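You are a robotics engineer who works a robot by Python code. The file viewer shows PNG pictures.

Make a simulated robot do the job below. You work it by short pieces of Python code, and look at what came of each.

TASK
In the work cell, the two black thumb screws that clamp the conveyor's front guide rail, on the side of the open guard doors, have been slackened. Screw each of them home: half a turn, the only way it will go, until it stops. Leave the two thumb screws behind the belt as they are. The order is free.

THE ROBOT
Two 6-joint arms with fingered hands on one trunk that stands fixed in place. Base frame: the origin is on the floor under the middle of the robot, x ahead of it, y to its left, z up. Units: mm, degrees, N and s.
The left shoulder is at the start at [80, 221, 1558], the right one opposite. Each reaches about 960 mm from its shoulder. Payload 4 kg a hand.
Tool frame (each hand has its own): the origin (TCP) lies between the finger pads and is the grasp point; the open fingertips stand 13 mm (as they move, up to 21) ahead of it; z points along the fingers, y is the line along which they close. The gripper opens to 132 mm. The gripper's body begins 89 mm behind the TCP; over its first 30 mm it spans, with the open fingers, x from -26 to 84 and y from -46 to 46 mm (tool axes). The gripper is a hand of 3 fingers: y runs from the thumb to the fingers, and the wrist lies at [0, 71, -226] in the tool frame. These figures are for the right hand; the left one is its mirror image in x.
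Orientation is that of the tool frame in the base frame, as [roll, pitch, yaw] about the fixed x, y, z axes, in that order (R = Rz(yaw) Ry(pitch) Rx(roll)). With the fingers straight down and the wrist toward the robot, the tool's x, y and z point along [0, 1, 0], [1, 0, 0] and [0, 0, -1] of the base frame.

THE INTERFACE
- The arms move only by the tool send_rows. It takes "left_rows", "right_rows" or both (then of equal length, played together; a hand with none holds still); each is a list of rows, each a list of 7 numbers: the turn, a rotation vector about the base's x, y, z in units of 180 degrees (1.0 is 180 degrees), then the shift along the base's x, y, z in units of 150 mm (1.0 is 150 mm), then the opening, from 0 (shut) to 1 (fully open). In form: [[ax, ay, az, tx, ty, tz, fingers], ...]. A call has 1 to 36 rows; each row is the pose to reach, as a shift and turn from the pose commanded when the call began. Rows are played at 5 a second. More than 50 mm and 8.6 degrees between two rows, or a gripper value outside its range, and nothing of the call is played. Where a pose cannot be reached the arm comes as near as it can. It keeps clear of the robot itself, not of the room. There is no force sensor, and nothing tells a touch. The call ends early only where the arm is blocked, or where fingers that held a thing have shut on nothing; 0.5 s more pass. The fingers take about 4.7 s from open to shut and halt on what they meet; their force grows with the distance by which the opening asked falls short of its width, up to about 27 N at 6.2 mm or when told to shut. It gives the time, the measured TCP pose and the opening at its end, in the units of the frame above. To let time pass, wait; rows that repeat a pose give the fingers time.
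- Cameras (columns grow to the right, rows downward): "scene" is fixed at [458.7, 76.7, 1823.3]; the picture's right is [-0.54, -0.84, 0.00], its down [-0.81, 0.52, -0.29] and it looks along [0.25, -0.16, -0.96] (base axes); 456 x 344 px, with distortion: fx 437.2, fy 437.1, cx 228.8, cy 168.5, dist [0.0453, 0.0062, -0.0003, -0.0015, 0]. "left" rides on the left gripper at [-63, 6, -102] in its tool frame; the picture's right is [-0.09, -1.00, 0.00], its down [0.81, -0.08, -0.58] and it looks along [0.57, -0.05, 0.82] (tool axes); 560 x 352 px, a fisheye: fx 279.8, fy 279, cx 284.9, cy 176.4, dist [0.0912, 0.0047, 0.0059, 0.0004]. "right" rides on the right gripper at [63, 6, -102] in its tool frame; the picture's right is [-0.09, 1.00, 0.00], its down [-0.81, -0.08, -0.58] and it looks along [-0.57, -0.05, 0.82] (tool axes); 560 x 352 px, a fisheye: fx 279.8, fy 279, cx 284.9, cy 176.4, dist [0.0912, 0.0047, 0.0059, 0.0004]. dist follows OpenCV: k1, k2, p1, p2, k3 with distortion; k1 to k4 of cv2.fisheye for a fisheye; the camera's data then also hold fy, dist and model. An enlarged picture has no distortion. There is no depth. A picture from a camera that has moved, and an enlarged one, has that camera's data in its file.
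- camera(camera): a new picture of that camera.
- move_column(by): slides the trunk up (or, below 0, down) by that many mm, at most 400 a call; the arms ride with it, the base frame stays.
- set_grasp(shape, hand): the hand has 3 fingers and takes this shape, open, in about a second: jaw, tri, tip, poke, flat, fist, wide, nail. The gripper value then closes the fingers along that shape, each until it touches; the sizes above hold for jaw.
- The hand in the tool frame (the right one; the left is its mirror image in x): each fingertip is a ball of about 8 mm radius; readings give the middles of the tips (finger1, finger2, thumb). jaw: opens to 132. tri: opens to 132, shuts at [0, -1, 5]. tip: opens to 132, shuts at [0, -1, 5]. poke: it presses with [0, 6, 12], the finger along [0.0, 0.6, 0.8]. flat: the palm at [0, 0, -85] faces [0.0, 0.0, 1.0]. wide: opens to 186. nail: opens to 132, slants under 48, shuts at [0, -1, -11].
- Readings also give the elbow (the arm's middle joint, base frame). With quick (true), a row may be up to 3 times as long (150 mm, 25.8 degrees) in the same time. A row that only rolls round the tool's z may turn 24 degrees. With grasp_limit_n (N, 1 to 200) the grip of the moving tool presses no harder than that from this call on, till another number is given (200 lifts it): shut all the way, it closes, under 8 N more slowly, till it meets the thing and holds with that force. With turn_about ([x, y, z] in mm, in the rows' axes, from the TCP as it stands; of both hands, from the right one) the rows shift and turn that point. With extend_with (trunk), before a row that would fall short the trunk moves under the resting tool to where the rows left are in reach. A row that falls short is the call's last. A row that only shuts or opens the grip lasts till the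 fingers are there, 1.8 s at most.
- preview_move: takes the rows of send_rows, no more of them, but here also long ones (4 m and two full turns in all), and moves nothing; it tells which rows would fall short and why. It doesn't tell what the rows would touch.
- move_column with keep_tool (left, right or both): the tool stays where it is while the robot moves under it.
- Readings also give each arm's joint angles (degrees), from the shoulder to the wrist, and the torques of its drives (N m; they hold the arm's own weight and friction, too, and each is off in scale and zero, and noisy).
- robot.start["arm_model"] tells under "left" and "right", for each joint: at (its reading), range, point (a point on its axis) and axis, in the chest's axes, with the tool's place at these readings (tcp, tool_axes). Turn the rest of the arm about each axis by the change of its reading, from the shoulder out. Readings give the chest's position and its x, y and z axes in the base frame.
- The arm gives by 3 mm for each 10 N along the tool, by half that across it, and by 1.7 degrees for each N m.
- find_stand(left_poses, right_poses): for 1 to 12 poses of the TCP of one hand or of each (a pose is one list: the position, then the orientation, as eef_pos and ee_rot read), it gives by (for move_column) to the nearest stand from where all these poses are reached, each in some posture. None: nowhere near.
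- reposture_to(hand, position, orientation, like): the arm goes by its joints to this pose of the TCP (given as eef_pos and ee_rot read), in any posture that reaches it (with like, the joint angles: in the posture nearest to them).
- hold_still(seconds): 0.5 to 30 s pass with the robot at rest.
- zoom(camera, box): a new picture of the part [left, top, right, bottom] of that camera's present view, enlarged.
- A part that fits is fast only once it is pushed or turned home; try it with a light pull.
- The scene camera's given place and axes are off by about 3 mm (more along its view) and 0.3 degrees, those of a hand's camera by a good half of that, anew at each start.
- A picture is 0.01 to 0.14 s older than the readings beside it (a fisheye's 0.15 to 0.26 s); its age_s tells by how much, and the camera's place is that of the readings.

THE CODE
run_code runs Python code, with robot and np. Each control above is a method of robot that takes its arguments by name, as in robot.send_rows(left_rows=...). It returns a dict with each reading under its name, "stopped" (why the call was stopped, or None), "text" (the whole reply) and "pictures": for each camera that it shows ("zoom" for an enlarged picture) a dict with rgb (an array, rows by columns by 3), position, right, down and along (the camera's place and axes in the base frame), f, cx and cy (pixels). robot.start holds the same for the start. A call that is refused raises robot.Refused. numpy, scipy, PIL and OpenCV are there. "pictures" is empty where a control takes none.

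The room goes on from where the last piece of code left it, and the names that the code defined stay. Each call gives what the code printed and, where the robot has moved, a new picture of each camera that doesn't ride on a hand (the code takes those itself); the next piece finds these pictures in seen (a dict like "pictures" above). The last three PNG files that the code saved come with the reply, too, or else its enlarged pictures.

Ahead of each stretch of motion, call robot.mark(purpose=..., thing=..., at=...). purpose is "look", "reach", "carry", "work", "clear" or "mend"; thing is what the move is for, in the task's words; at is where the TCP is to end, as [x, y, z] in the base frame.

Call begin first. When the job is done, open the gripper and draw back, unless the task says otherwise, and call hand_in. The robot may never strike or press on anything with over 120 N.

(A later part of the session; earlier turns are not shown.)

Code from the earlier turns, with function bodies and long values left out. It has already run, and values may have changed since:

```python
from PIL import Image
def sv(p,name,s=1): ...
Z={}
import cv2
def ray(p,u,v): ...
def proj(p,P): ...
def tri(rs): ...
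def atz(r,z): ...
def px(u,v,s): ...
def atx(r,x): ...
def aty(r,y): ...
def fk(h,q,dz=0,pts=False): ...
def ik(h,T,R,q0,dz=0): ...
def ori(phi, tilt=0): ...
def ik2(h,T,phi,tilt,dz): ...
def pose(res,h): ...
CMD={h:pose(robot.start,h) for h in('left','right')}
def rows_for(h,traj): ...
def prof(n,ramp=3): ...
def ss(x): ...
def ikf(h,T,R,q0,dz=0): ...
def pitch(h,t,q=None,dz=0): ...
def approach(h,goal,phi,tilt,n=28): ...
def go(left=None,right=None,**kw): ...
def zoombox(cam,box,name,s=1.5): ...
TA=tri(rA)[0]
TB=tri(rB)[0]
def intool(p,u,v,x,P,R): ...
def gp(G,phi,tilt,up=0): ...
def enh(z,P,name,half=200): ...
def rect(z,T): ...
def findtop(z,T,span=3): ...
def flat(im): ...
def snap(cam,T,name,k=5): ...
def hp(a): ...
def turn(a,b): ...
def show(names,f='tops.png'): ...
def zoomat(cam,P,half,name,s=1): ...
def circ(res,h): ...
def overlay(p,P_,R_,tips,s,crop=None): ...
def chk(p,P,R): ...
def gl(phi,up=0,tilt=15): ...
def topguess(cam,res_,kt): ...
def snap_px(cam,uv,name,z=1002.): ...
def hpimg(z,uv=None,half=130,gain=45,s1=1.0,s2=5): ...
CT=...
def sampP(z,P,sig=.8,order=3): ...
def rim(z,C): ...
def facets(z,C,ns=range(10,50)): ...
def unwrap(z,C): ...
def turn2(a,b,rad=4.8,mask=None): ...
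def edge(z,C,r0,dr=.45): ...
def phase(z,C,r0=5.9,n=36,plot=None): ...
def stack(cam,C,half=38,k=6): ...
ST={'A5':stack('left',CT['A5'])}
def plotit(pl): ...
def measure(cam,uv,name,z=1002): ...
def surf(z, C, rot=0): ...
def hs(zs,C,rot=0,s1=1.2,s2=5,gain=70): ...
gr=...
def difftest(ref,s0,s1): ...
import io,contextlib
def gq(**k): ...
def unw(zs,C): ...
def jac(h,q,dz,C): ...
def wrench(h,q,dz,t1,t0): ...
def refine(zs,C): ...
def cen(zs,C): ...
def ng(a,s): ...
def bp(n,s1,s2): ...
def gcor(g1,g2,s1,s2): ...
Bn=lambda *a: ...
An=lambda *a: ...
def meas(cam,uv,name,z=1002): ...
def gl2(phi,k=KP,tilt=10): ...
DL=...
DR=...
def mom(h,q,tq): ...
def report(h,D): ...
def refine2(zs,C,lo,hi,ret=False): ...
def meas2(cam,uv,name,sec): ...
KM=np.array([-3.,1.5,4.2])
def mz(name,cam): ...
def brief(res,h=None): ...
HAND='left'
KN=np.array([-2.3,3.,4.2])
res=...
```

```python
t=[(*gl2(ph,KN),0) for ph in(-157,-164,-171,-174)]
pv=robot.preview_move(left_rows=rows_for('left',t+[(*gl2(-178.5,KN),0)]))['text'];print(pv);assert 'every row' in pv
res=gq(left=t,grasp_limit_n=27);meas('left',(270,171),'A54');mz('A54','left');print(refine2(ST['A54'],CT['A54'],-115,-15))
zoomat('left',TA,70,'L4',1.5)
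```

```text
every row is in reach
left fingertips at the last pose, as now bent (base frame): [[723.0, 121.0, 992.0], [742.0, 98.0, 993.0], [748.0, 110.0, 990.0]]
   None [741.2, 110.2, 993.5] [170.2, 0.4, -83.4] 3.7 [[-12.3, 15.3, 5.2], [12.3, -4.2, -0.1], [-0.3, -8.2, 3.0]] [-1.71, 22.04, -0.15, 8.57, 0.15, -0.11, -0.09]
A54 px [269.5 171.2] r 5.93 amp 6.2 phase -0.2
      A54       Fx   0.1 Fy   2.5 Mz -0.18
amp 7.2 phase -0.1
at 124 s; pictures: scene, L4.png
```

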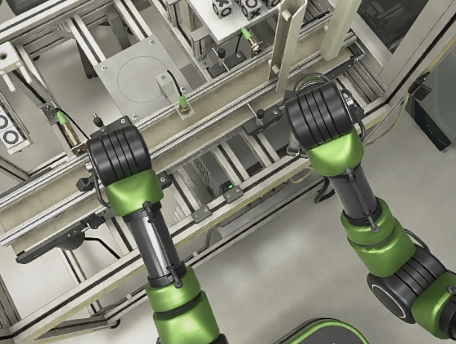

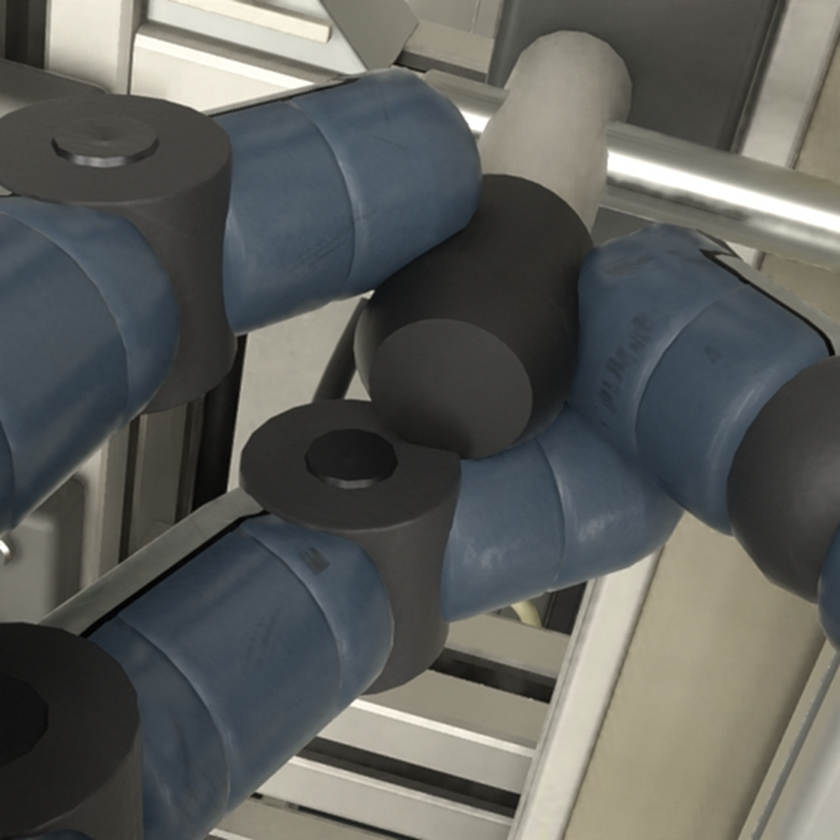

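```python
res=gq(left=[(*gl2(-178.5,KN),0)]);meas('left',(270,171),'A55');mz('A55','left');print(refine2(ST['A55'],CT['A55'],-115,-15))
zoomat('left',TA,70,'L4',1.5)
```

```text
None [741.6, 109.0, 992.6] [170.0, 0.2, -88.2] 3.8 [[-12.3, 15.3, 5.2], [12.3, -4.2, -0.1], [-0.3, -8.2, 3.0]] [-0.44, 22.56, -0.04, 8.38, -0.02, -0.4, -0.17]
A55 px [270.2 170.5] r 6.01 amp 8.5 phase -0.6
      A55       Fx  -0.8 Fy   3.5 Mz -0.17
amp 6.8 phase -0.7
at 125 s; pictures: scene, L4.png
```

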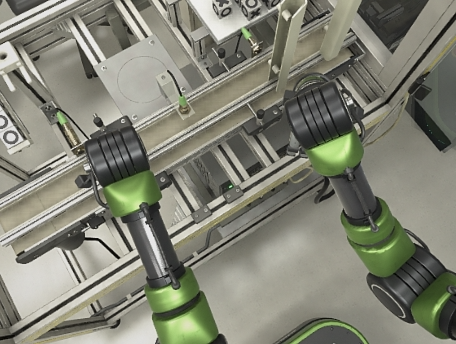

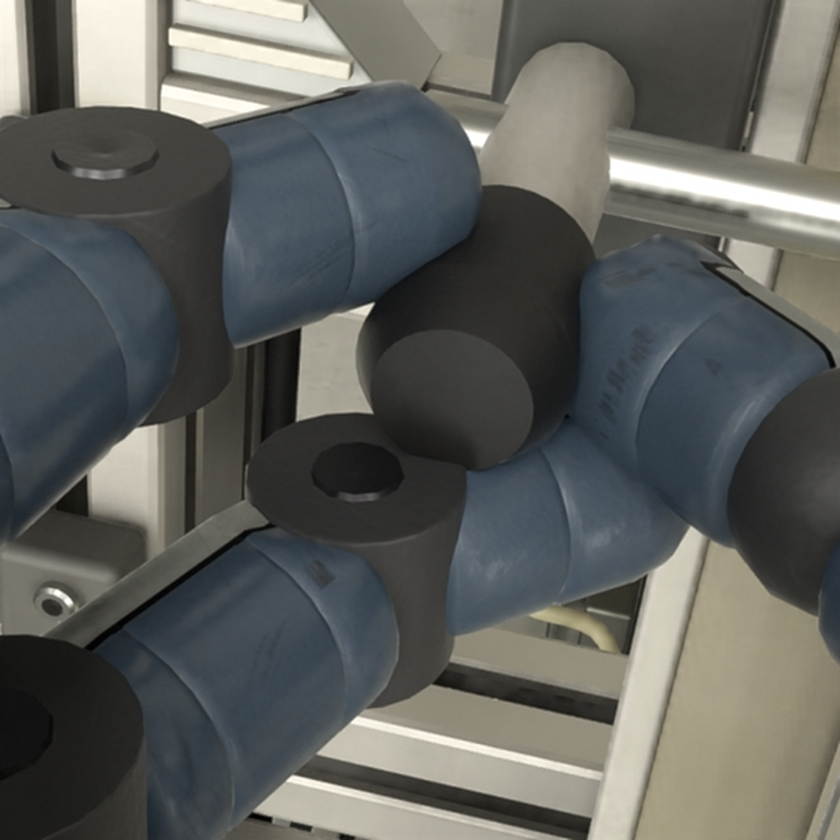

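```python
Pe=np.array([650,200,1050.]);robot.mark(purpose='clear',thing='left front thumb screw',at=Pe.tolist())
res=gq(left=[(*gl2(-178.5,KN),.23)]);meas('left',(275,170),'A56')
P0=CMD['left'][0];n=11;t=[]
for i in range(n):
    s=(i+1)/n;P=P0.copy();P[2]+=(Pe[2]-P0[2])*ss(s/.55);w=ss((s-.28)/.72);P[:2]+=(Pe[:2]-P0[:2])*w
    t.append((P,ori(-178.5+28*w,10-10*w),.23+.27*w))
pv=robot.preview_move(left_rows=rows_for('left',t))['text'];print(pv);assert 'every row' in pv
res=gq(left=t)
HAND='right';CMD['right']=((np.array([649.1,-202.1,1051.3])+res['right_eef_pos'])/2,CMD['right'][1]);print(CMD['right'][0])
GB=np.array([735.0,-172.3,990.]);KR=np.array([3.5,2.,4.2])
P0=CMD['right'][0];Pg,Rg=gr(172,KR);n=13;t=[]
for i in range(n):
    s=(i+1)/n;P=P0.copy();w=ss(s/.7);w2=ss(s/.55);P[:2]+=(Pg[:2]-P0[:2])*[w,w2];P[2]+=(Pg[2]-P0[2])*ss((s-.42)/.58)
    t.append((P,ori(137+35*w,-10*w2),.5-.28*ss(s/.8)))
pv=robot.preview_move(right_rows=rows_for('right',t))['text'];print(pv);assert 'every row' in pv
robot.mark(purpose='mend',thing='right front thumb screw',at=[round(float(v),1) for v in Pg])
res=gq(right=t);print(Pg);meas('right',(283,158),'B25');zoomat('right',TB,70,'R5',1.5)
```

```text
None [740.3, 109.2, 993.8] [169.7, 0.0, -88.4] 32.1 [[-11.9, 24.8, 6.0], [12.4, 23.8, 4.6], [-0.5, -24.4, 4.2]] [-1.0, 22.14, -0.18, 7.66, -0.19, 0.39, 0.07]
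A56 px [274.6 172.6] r 5.91 amp 6.1 phase -0.5
every row is in reach
left fingertips at the last pose, as now bent (base frame): [[623.0, 198.0, 1045.0], [635.0, 177.0, 1045.0], [671.0, 211.0, 1046.0]]
   None [651.2, 199.0, 1050.1] [179.8, -0.1, -60.4] 65.0 [[-12.6, 40.6, 5.2], [12.2, 40.0, 4.7], [0.4, -42.9, 3.9]] [-0.87, 17.12, -0.56, 7.07, -0.48, 0.37, 0.01]
[ 649.4 -201.2 1050.8]
every row is in reach
right fingertips at the last pose, as now bent (base frame): [[696.0, -174.0, 981.0], [699.0, -151.0, 981.0], [778.0, -174.0, 997.0]]
   None [736.4, -169.5, 994.5] [-169.9, 0.2, -98.3] 29.3 [[12.1, 21.5, 4.6], [-11.7, 21.8, 5.1], [0.0, -23.7, 3.9]] [-0.43, 22.06, 0.39, 7.43, -0.19, 0.6, -0.05]
[ 736.7 -169.   994.5]
B25 px [279.8 160.6] r 5.97 amp 6.9 phase -2.9
at 132 s; pictures: scene, R5.png
```

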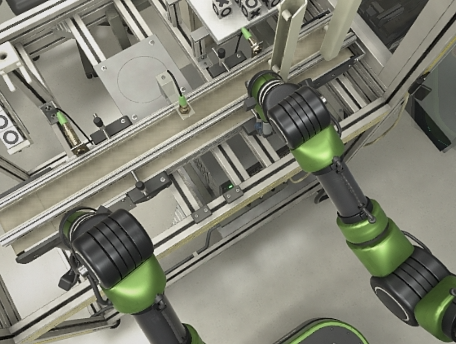

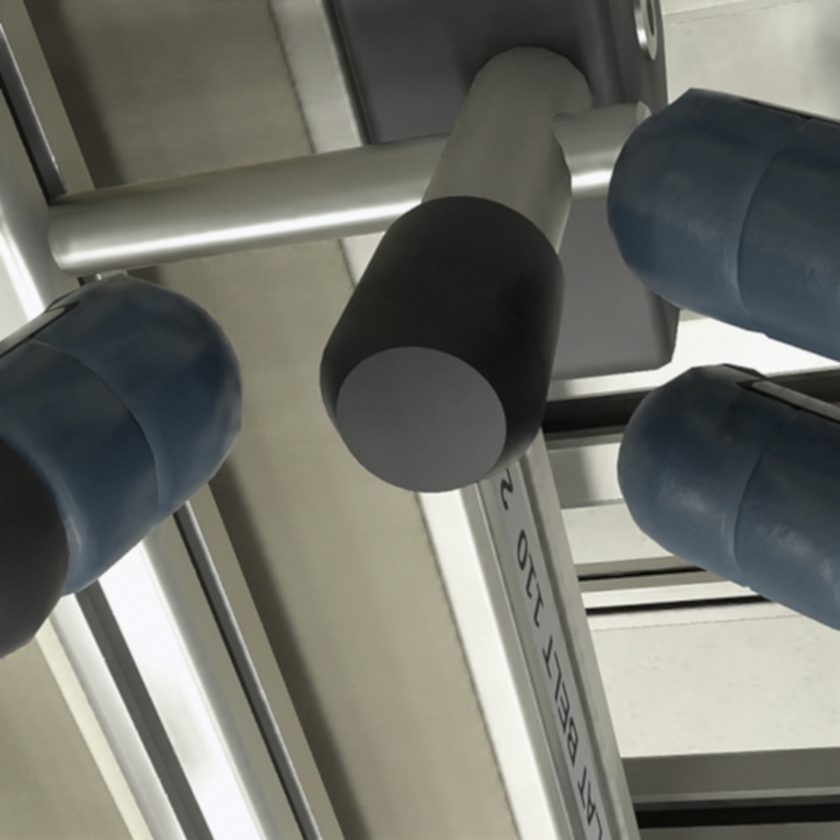

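```python
res=gq(right=[(*gr(172,KR),0)],grasp_limit_n=27);meas('right',(282,160),'B26');mz('B26','right')
robot.mark(purpose='work',thing='right front thumb screw',at=[round(float(v),1) for v in gr(100,KR)[0]])
res=gq(right=[(*gr(172-55*s,KR),0) for s in prof(9,1)]);meas('right',(283,161),'B27');mz('B27','right')
zoomat('right',TB,70,'R5',1.5);sv(Z['R5_full'],'f.png',2)
```

```text
None [737.9, -169.0, 993.1] [-169.9, 0.2, -98.3] 7.4 [[12.4, 13.6, 4.5], [-12.1, -1.3, 1.1], [0.3, -10.1, 3.0]] [-1.52, 21.21, 0.31, 7.53, 0.02, -0.36, -0.05]
B26 px [281.8 162.4] r 5.92 amp 7.6 phase -2.7
      B26       Fx  -0.2 Fy   5.6 Mz  0.01
   None [738.6, -174.8, 992.3] [-169.9, -0.4, -152.6] 7.4 [[12.0, 11.5, 3.2], [-12.5, -3.3, -0.6], [0.0, -9.6, 2.6]] [-4.0, 28.47, 0.39, 8.02, 1.15, 0.68, 0.62]
B27 px [284.2 167.5] r 5.91 amp 7.4 phase -0.8
      B27       Fx  -6.2 Fy   7.6 Mz -0.15
at 137 s; pictures: scene, R5.png, f.png
```

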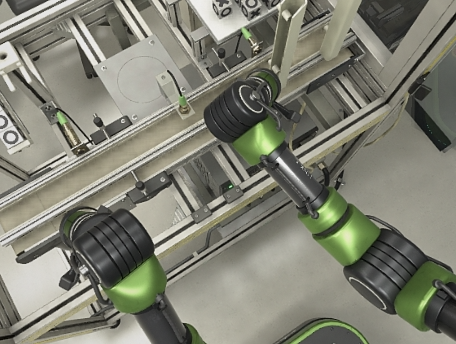

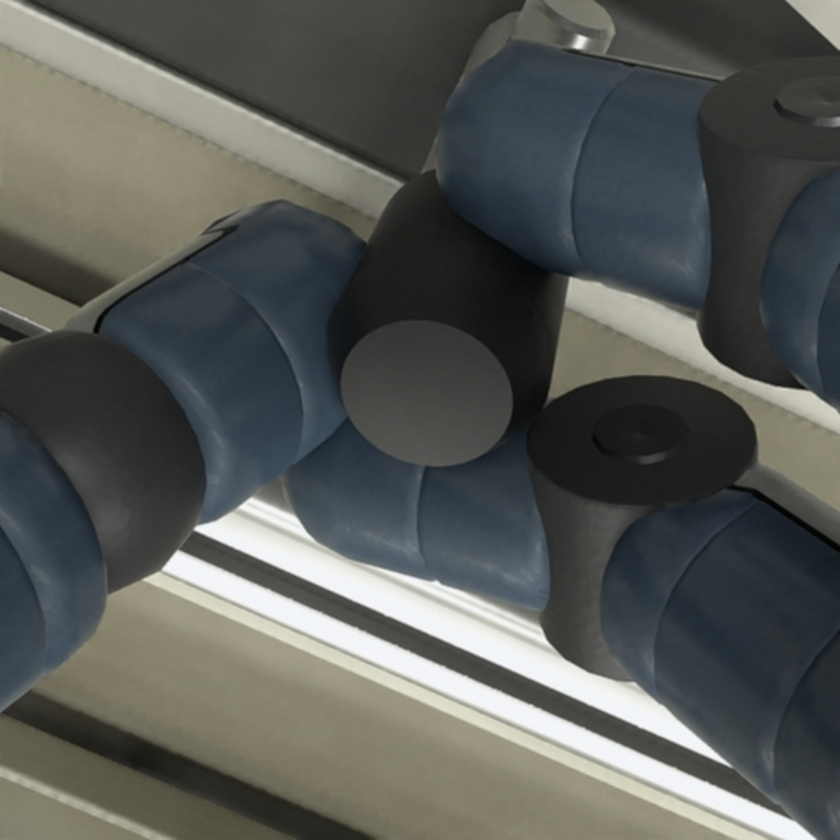

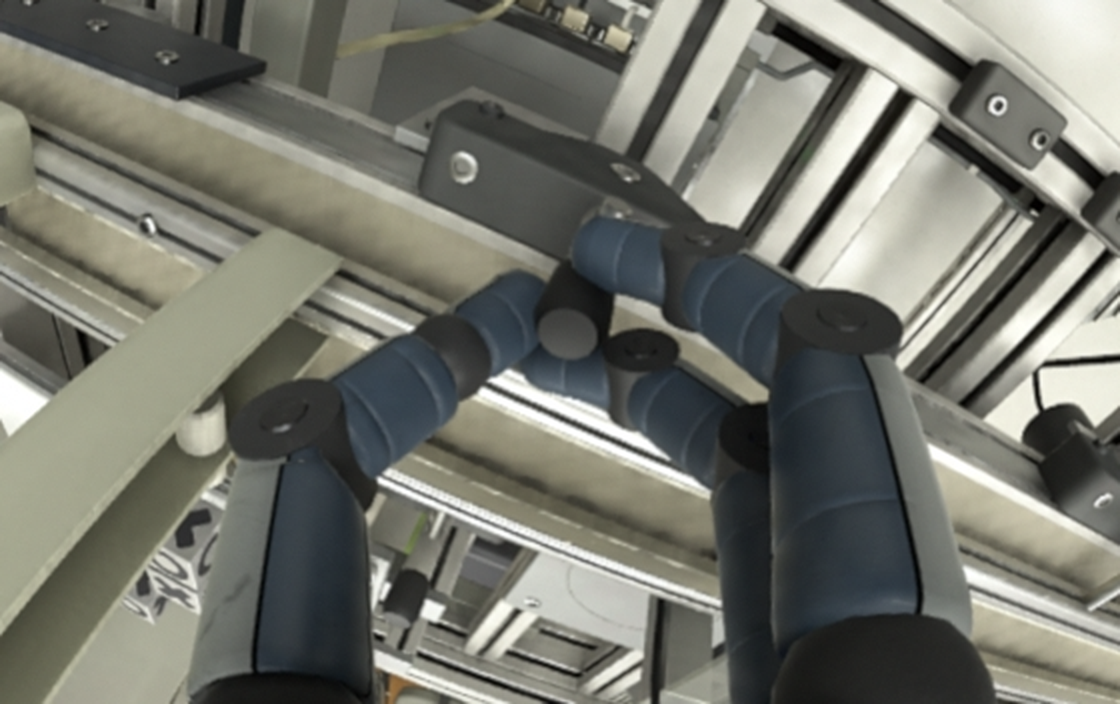

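```python
res=gq(right=[(*gr(117-15*s,KR),0) for s in prof(3,1)]);meas('right',(284,167),'B28');mz('B28','right')
zoomat('right',TB,70,'R5',1.5)
```

```text
None [738.1, -175.2, 992.1] [-169.8, -0.6, -167.4] 7.4 [[12.3, 9.7, 3.7], [-12.5, -3.3, -0.6], [0.1, -9.2, 1.8]] [-4.01, 32.34, 0.14, 8.64, 0.65, 1.36, 1.05]
B28 px [283.7 166.7] r 5.98 amp 7.8 phase -0.5
      B28       Fx  -8.9 Fy   6.5 Mz -0.41
at 138 s; pictures: scene, R5.png
```

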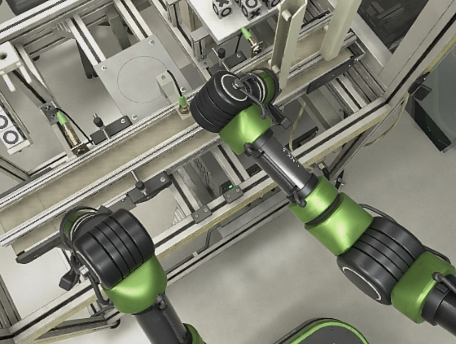

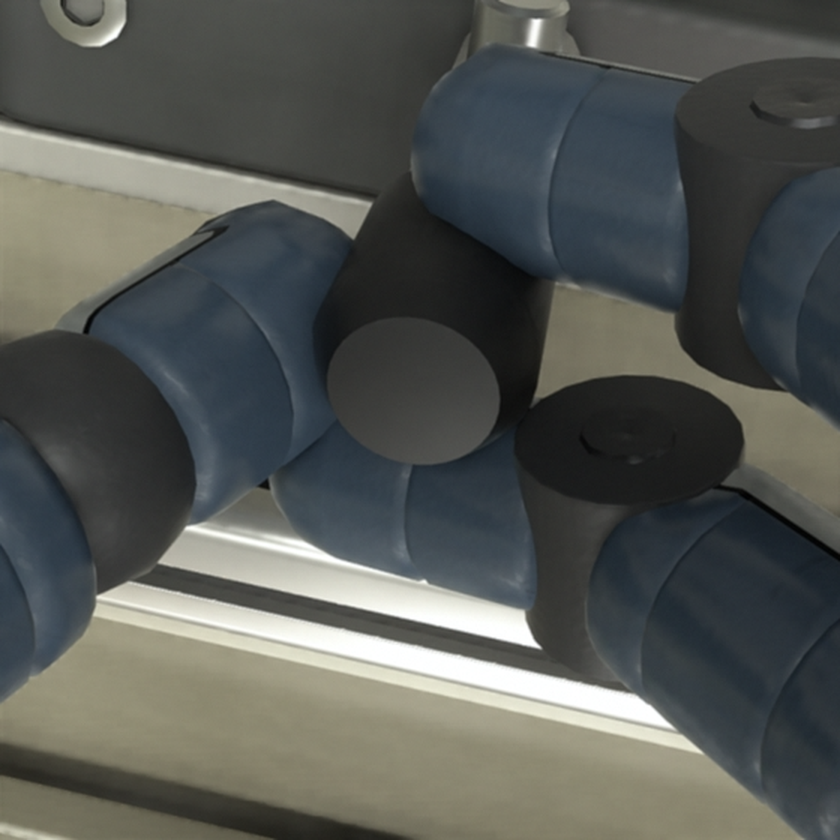

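```python
Pe=np.array([610,-215,1050.]);robot.mark(purpose='clear',thing='right front thumb screw',at=Pe.tolist())
res=gq(right=[(*gr(102,KR),.22)]);meas('right',(281,160),'B29')
P0=CMD['right'][0];L0_=CMD['left'][0];n=20;t=[];tl=[]
for i in range(n):
    s=(i+1)/n;P=P0.copy();P[2]+=(Pe[2]-P0[2])*ss(s/.35);w=ss((s-.15)/.65);P[:2]+=(Pe[:2]-P0[:2])*np.array([w,w*w])
    t.append((P,ori(102+48*ss((s-.08)/.5),-10+10*w*w),.22+.78*np.clip((s-.35)/.65,0,1)))
    tl.append((L0_+np.array([-40,15,0])*ss(s),CMD['left'][1],.5+.5*min(1,s/.7)))
pv=robot.preview_move(right_rows=rows_for('right',t),left_rows=rows_for('left',tl))['text'];print(pv);assert 'every row' in pv
res=go(left=tl,right=t)
zoombox('scene',[60,20,340,230],'C_after',2.5)
a=cv2.absdiff(Z['C']['rgb'],Z['C_after']['rgb']);Image.fromarray(np.clip(a*2.,0,255).astype('uint8')).resize((1140,867)).save('d.png')
```

```text
None [739.6, -173.1, 993.1] [-169.9, 0.0, -168.2] 30.5 [[11.1, 22.6, 4.6], [-12.1, 21.4, 5.2], [0.5, -24.7, 4.8]] [-0.34, 27.23, 0.14, 7.01, -0.86, 0.03, -0.06]
B29 px [277.  158.7] r 5.98 amp 6.3 phase 0.3
every row is in reach
left fingertips at the last pose, as now bent (base frame): [[569.0, 204.0, 1045.0], [581.0, 184.0, 1045.0], [647.0, 235.0, 1046.0]]
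right fingertips at the last pose, as now bent (base frame): [[584.0, -213.0, 1044.0], [597.0, -193.0, 1044.0], [631.0, -226.0, 1045.0]]
time: 144.0
left_eef_pos: [609.8, 214.9, 1050.8]
left_ee_rot: [179.8, 0.0, -60.4]
left_grip_width: 131.4
left_shape: jaw
left_fingertips: [[-11.8, 73.7, 4.1], [11.9, 74.7, 4.6], [0.4, -74.9, 3.7]]
left_joint angles: [-5.0, 29.0, 0.0, 110.1, -21.9, -103.5, -157.5]
left_joint torques: [-0.45, 16.17, -0.44, 7.09, -0.42, 0.45, -0.03]
left_elbow: [293.4, 204.2, 1043.7]
right_eef_pos: [608.5, -215.6, 1049.1]
right_ee_rot: [-179.9, 0.1, -120.0]
right_grip_width: 131.9
right_shape: jaw
right_fingertips: [[11.6, 74.6, 4.8], [-11.5, 74.5, 5.1], [-0.3, -75.5, 4.7]]
right_joint angles: [-5.0, 28.5, 0.0, 110.6, -22.3, -103.2, -157.0]
right_joint torques: [-0.42, 19.66, 0.37, 6.13, -0.29, 0.38, -0.06]
right_elbow: [289.3, -203.2, 1043.3]
left joints allow a turn about the tool's z of: [20.0, -30.0]
right joints allow a turn about the tool's z of: [30.0, -20.0]
trunk travel left (down, up): [-606.0, 234.0]
chest position: [4.4, 0.5, 1354.3]
chest axes: [[1.0, 0.0, -0.0031], [0.0, 1.0, 0.0], [0.0031, 0.0, 1.0]]
at 144 s; pictures: scene, C_after.png, d.png
```

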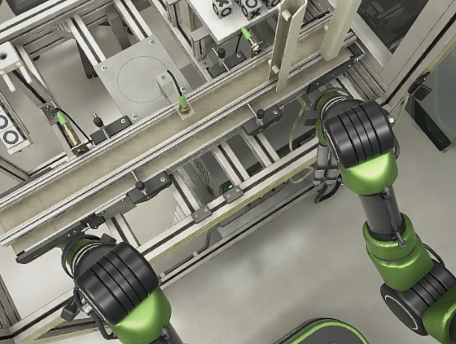

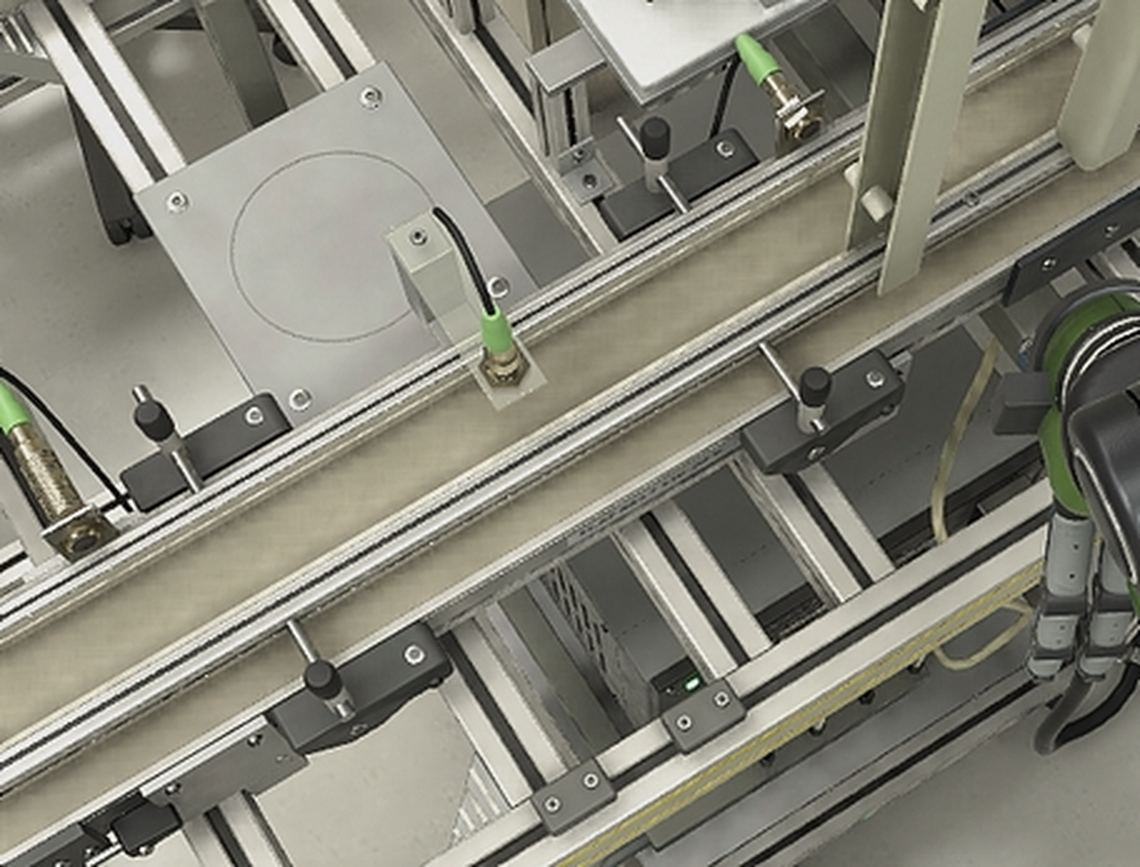

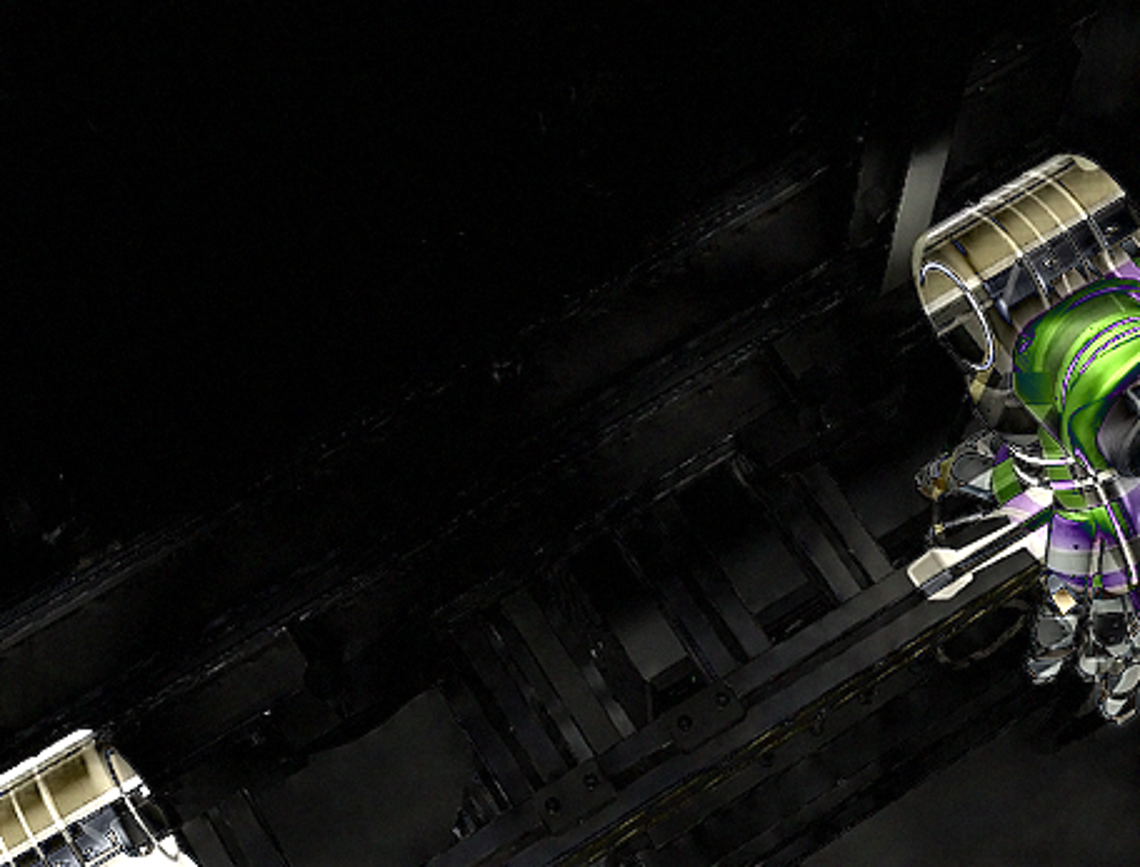

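Request:
hand_in()

```text
Handed in.
```

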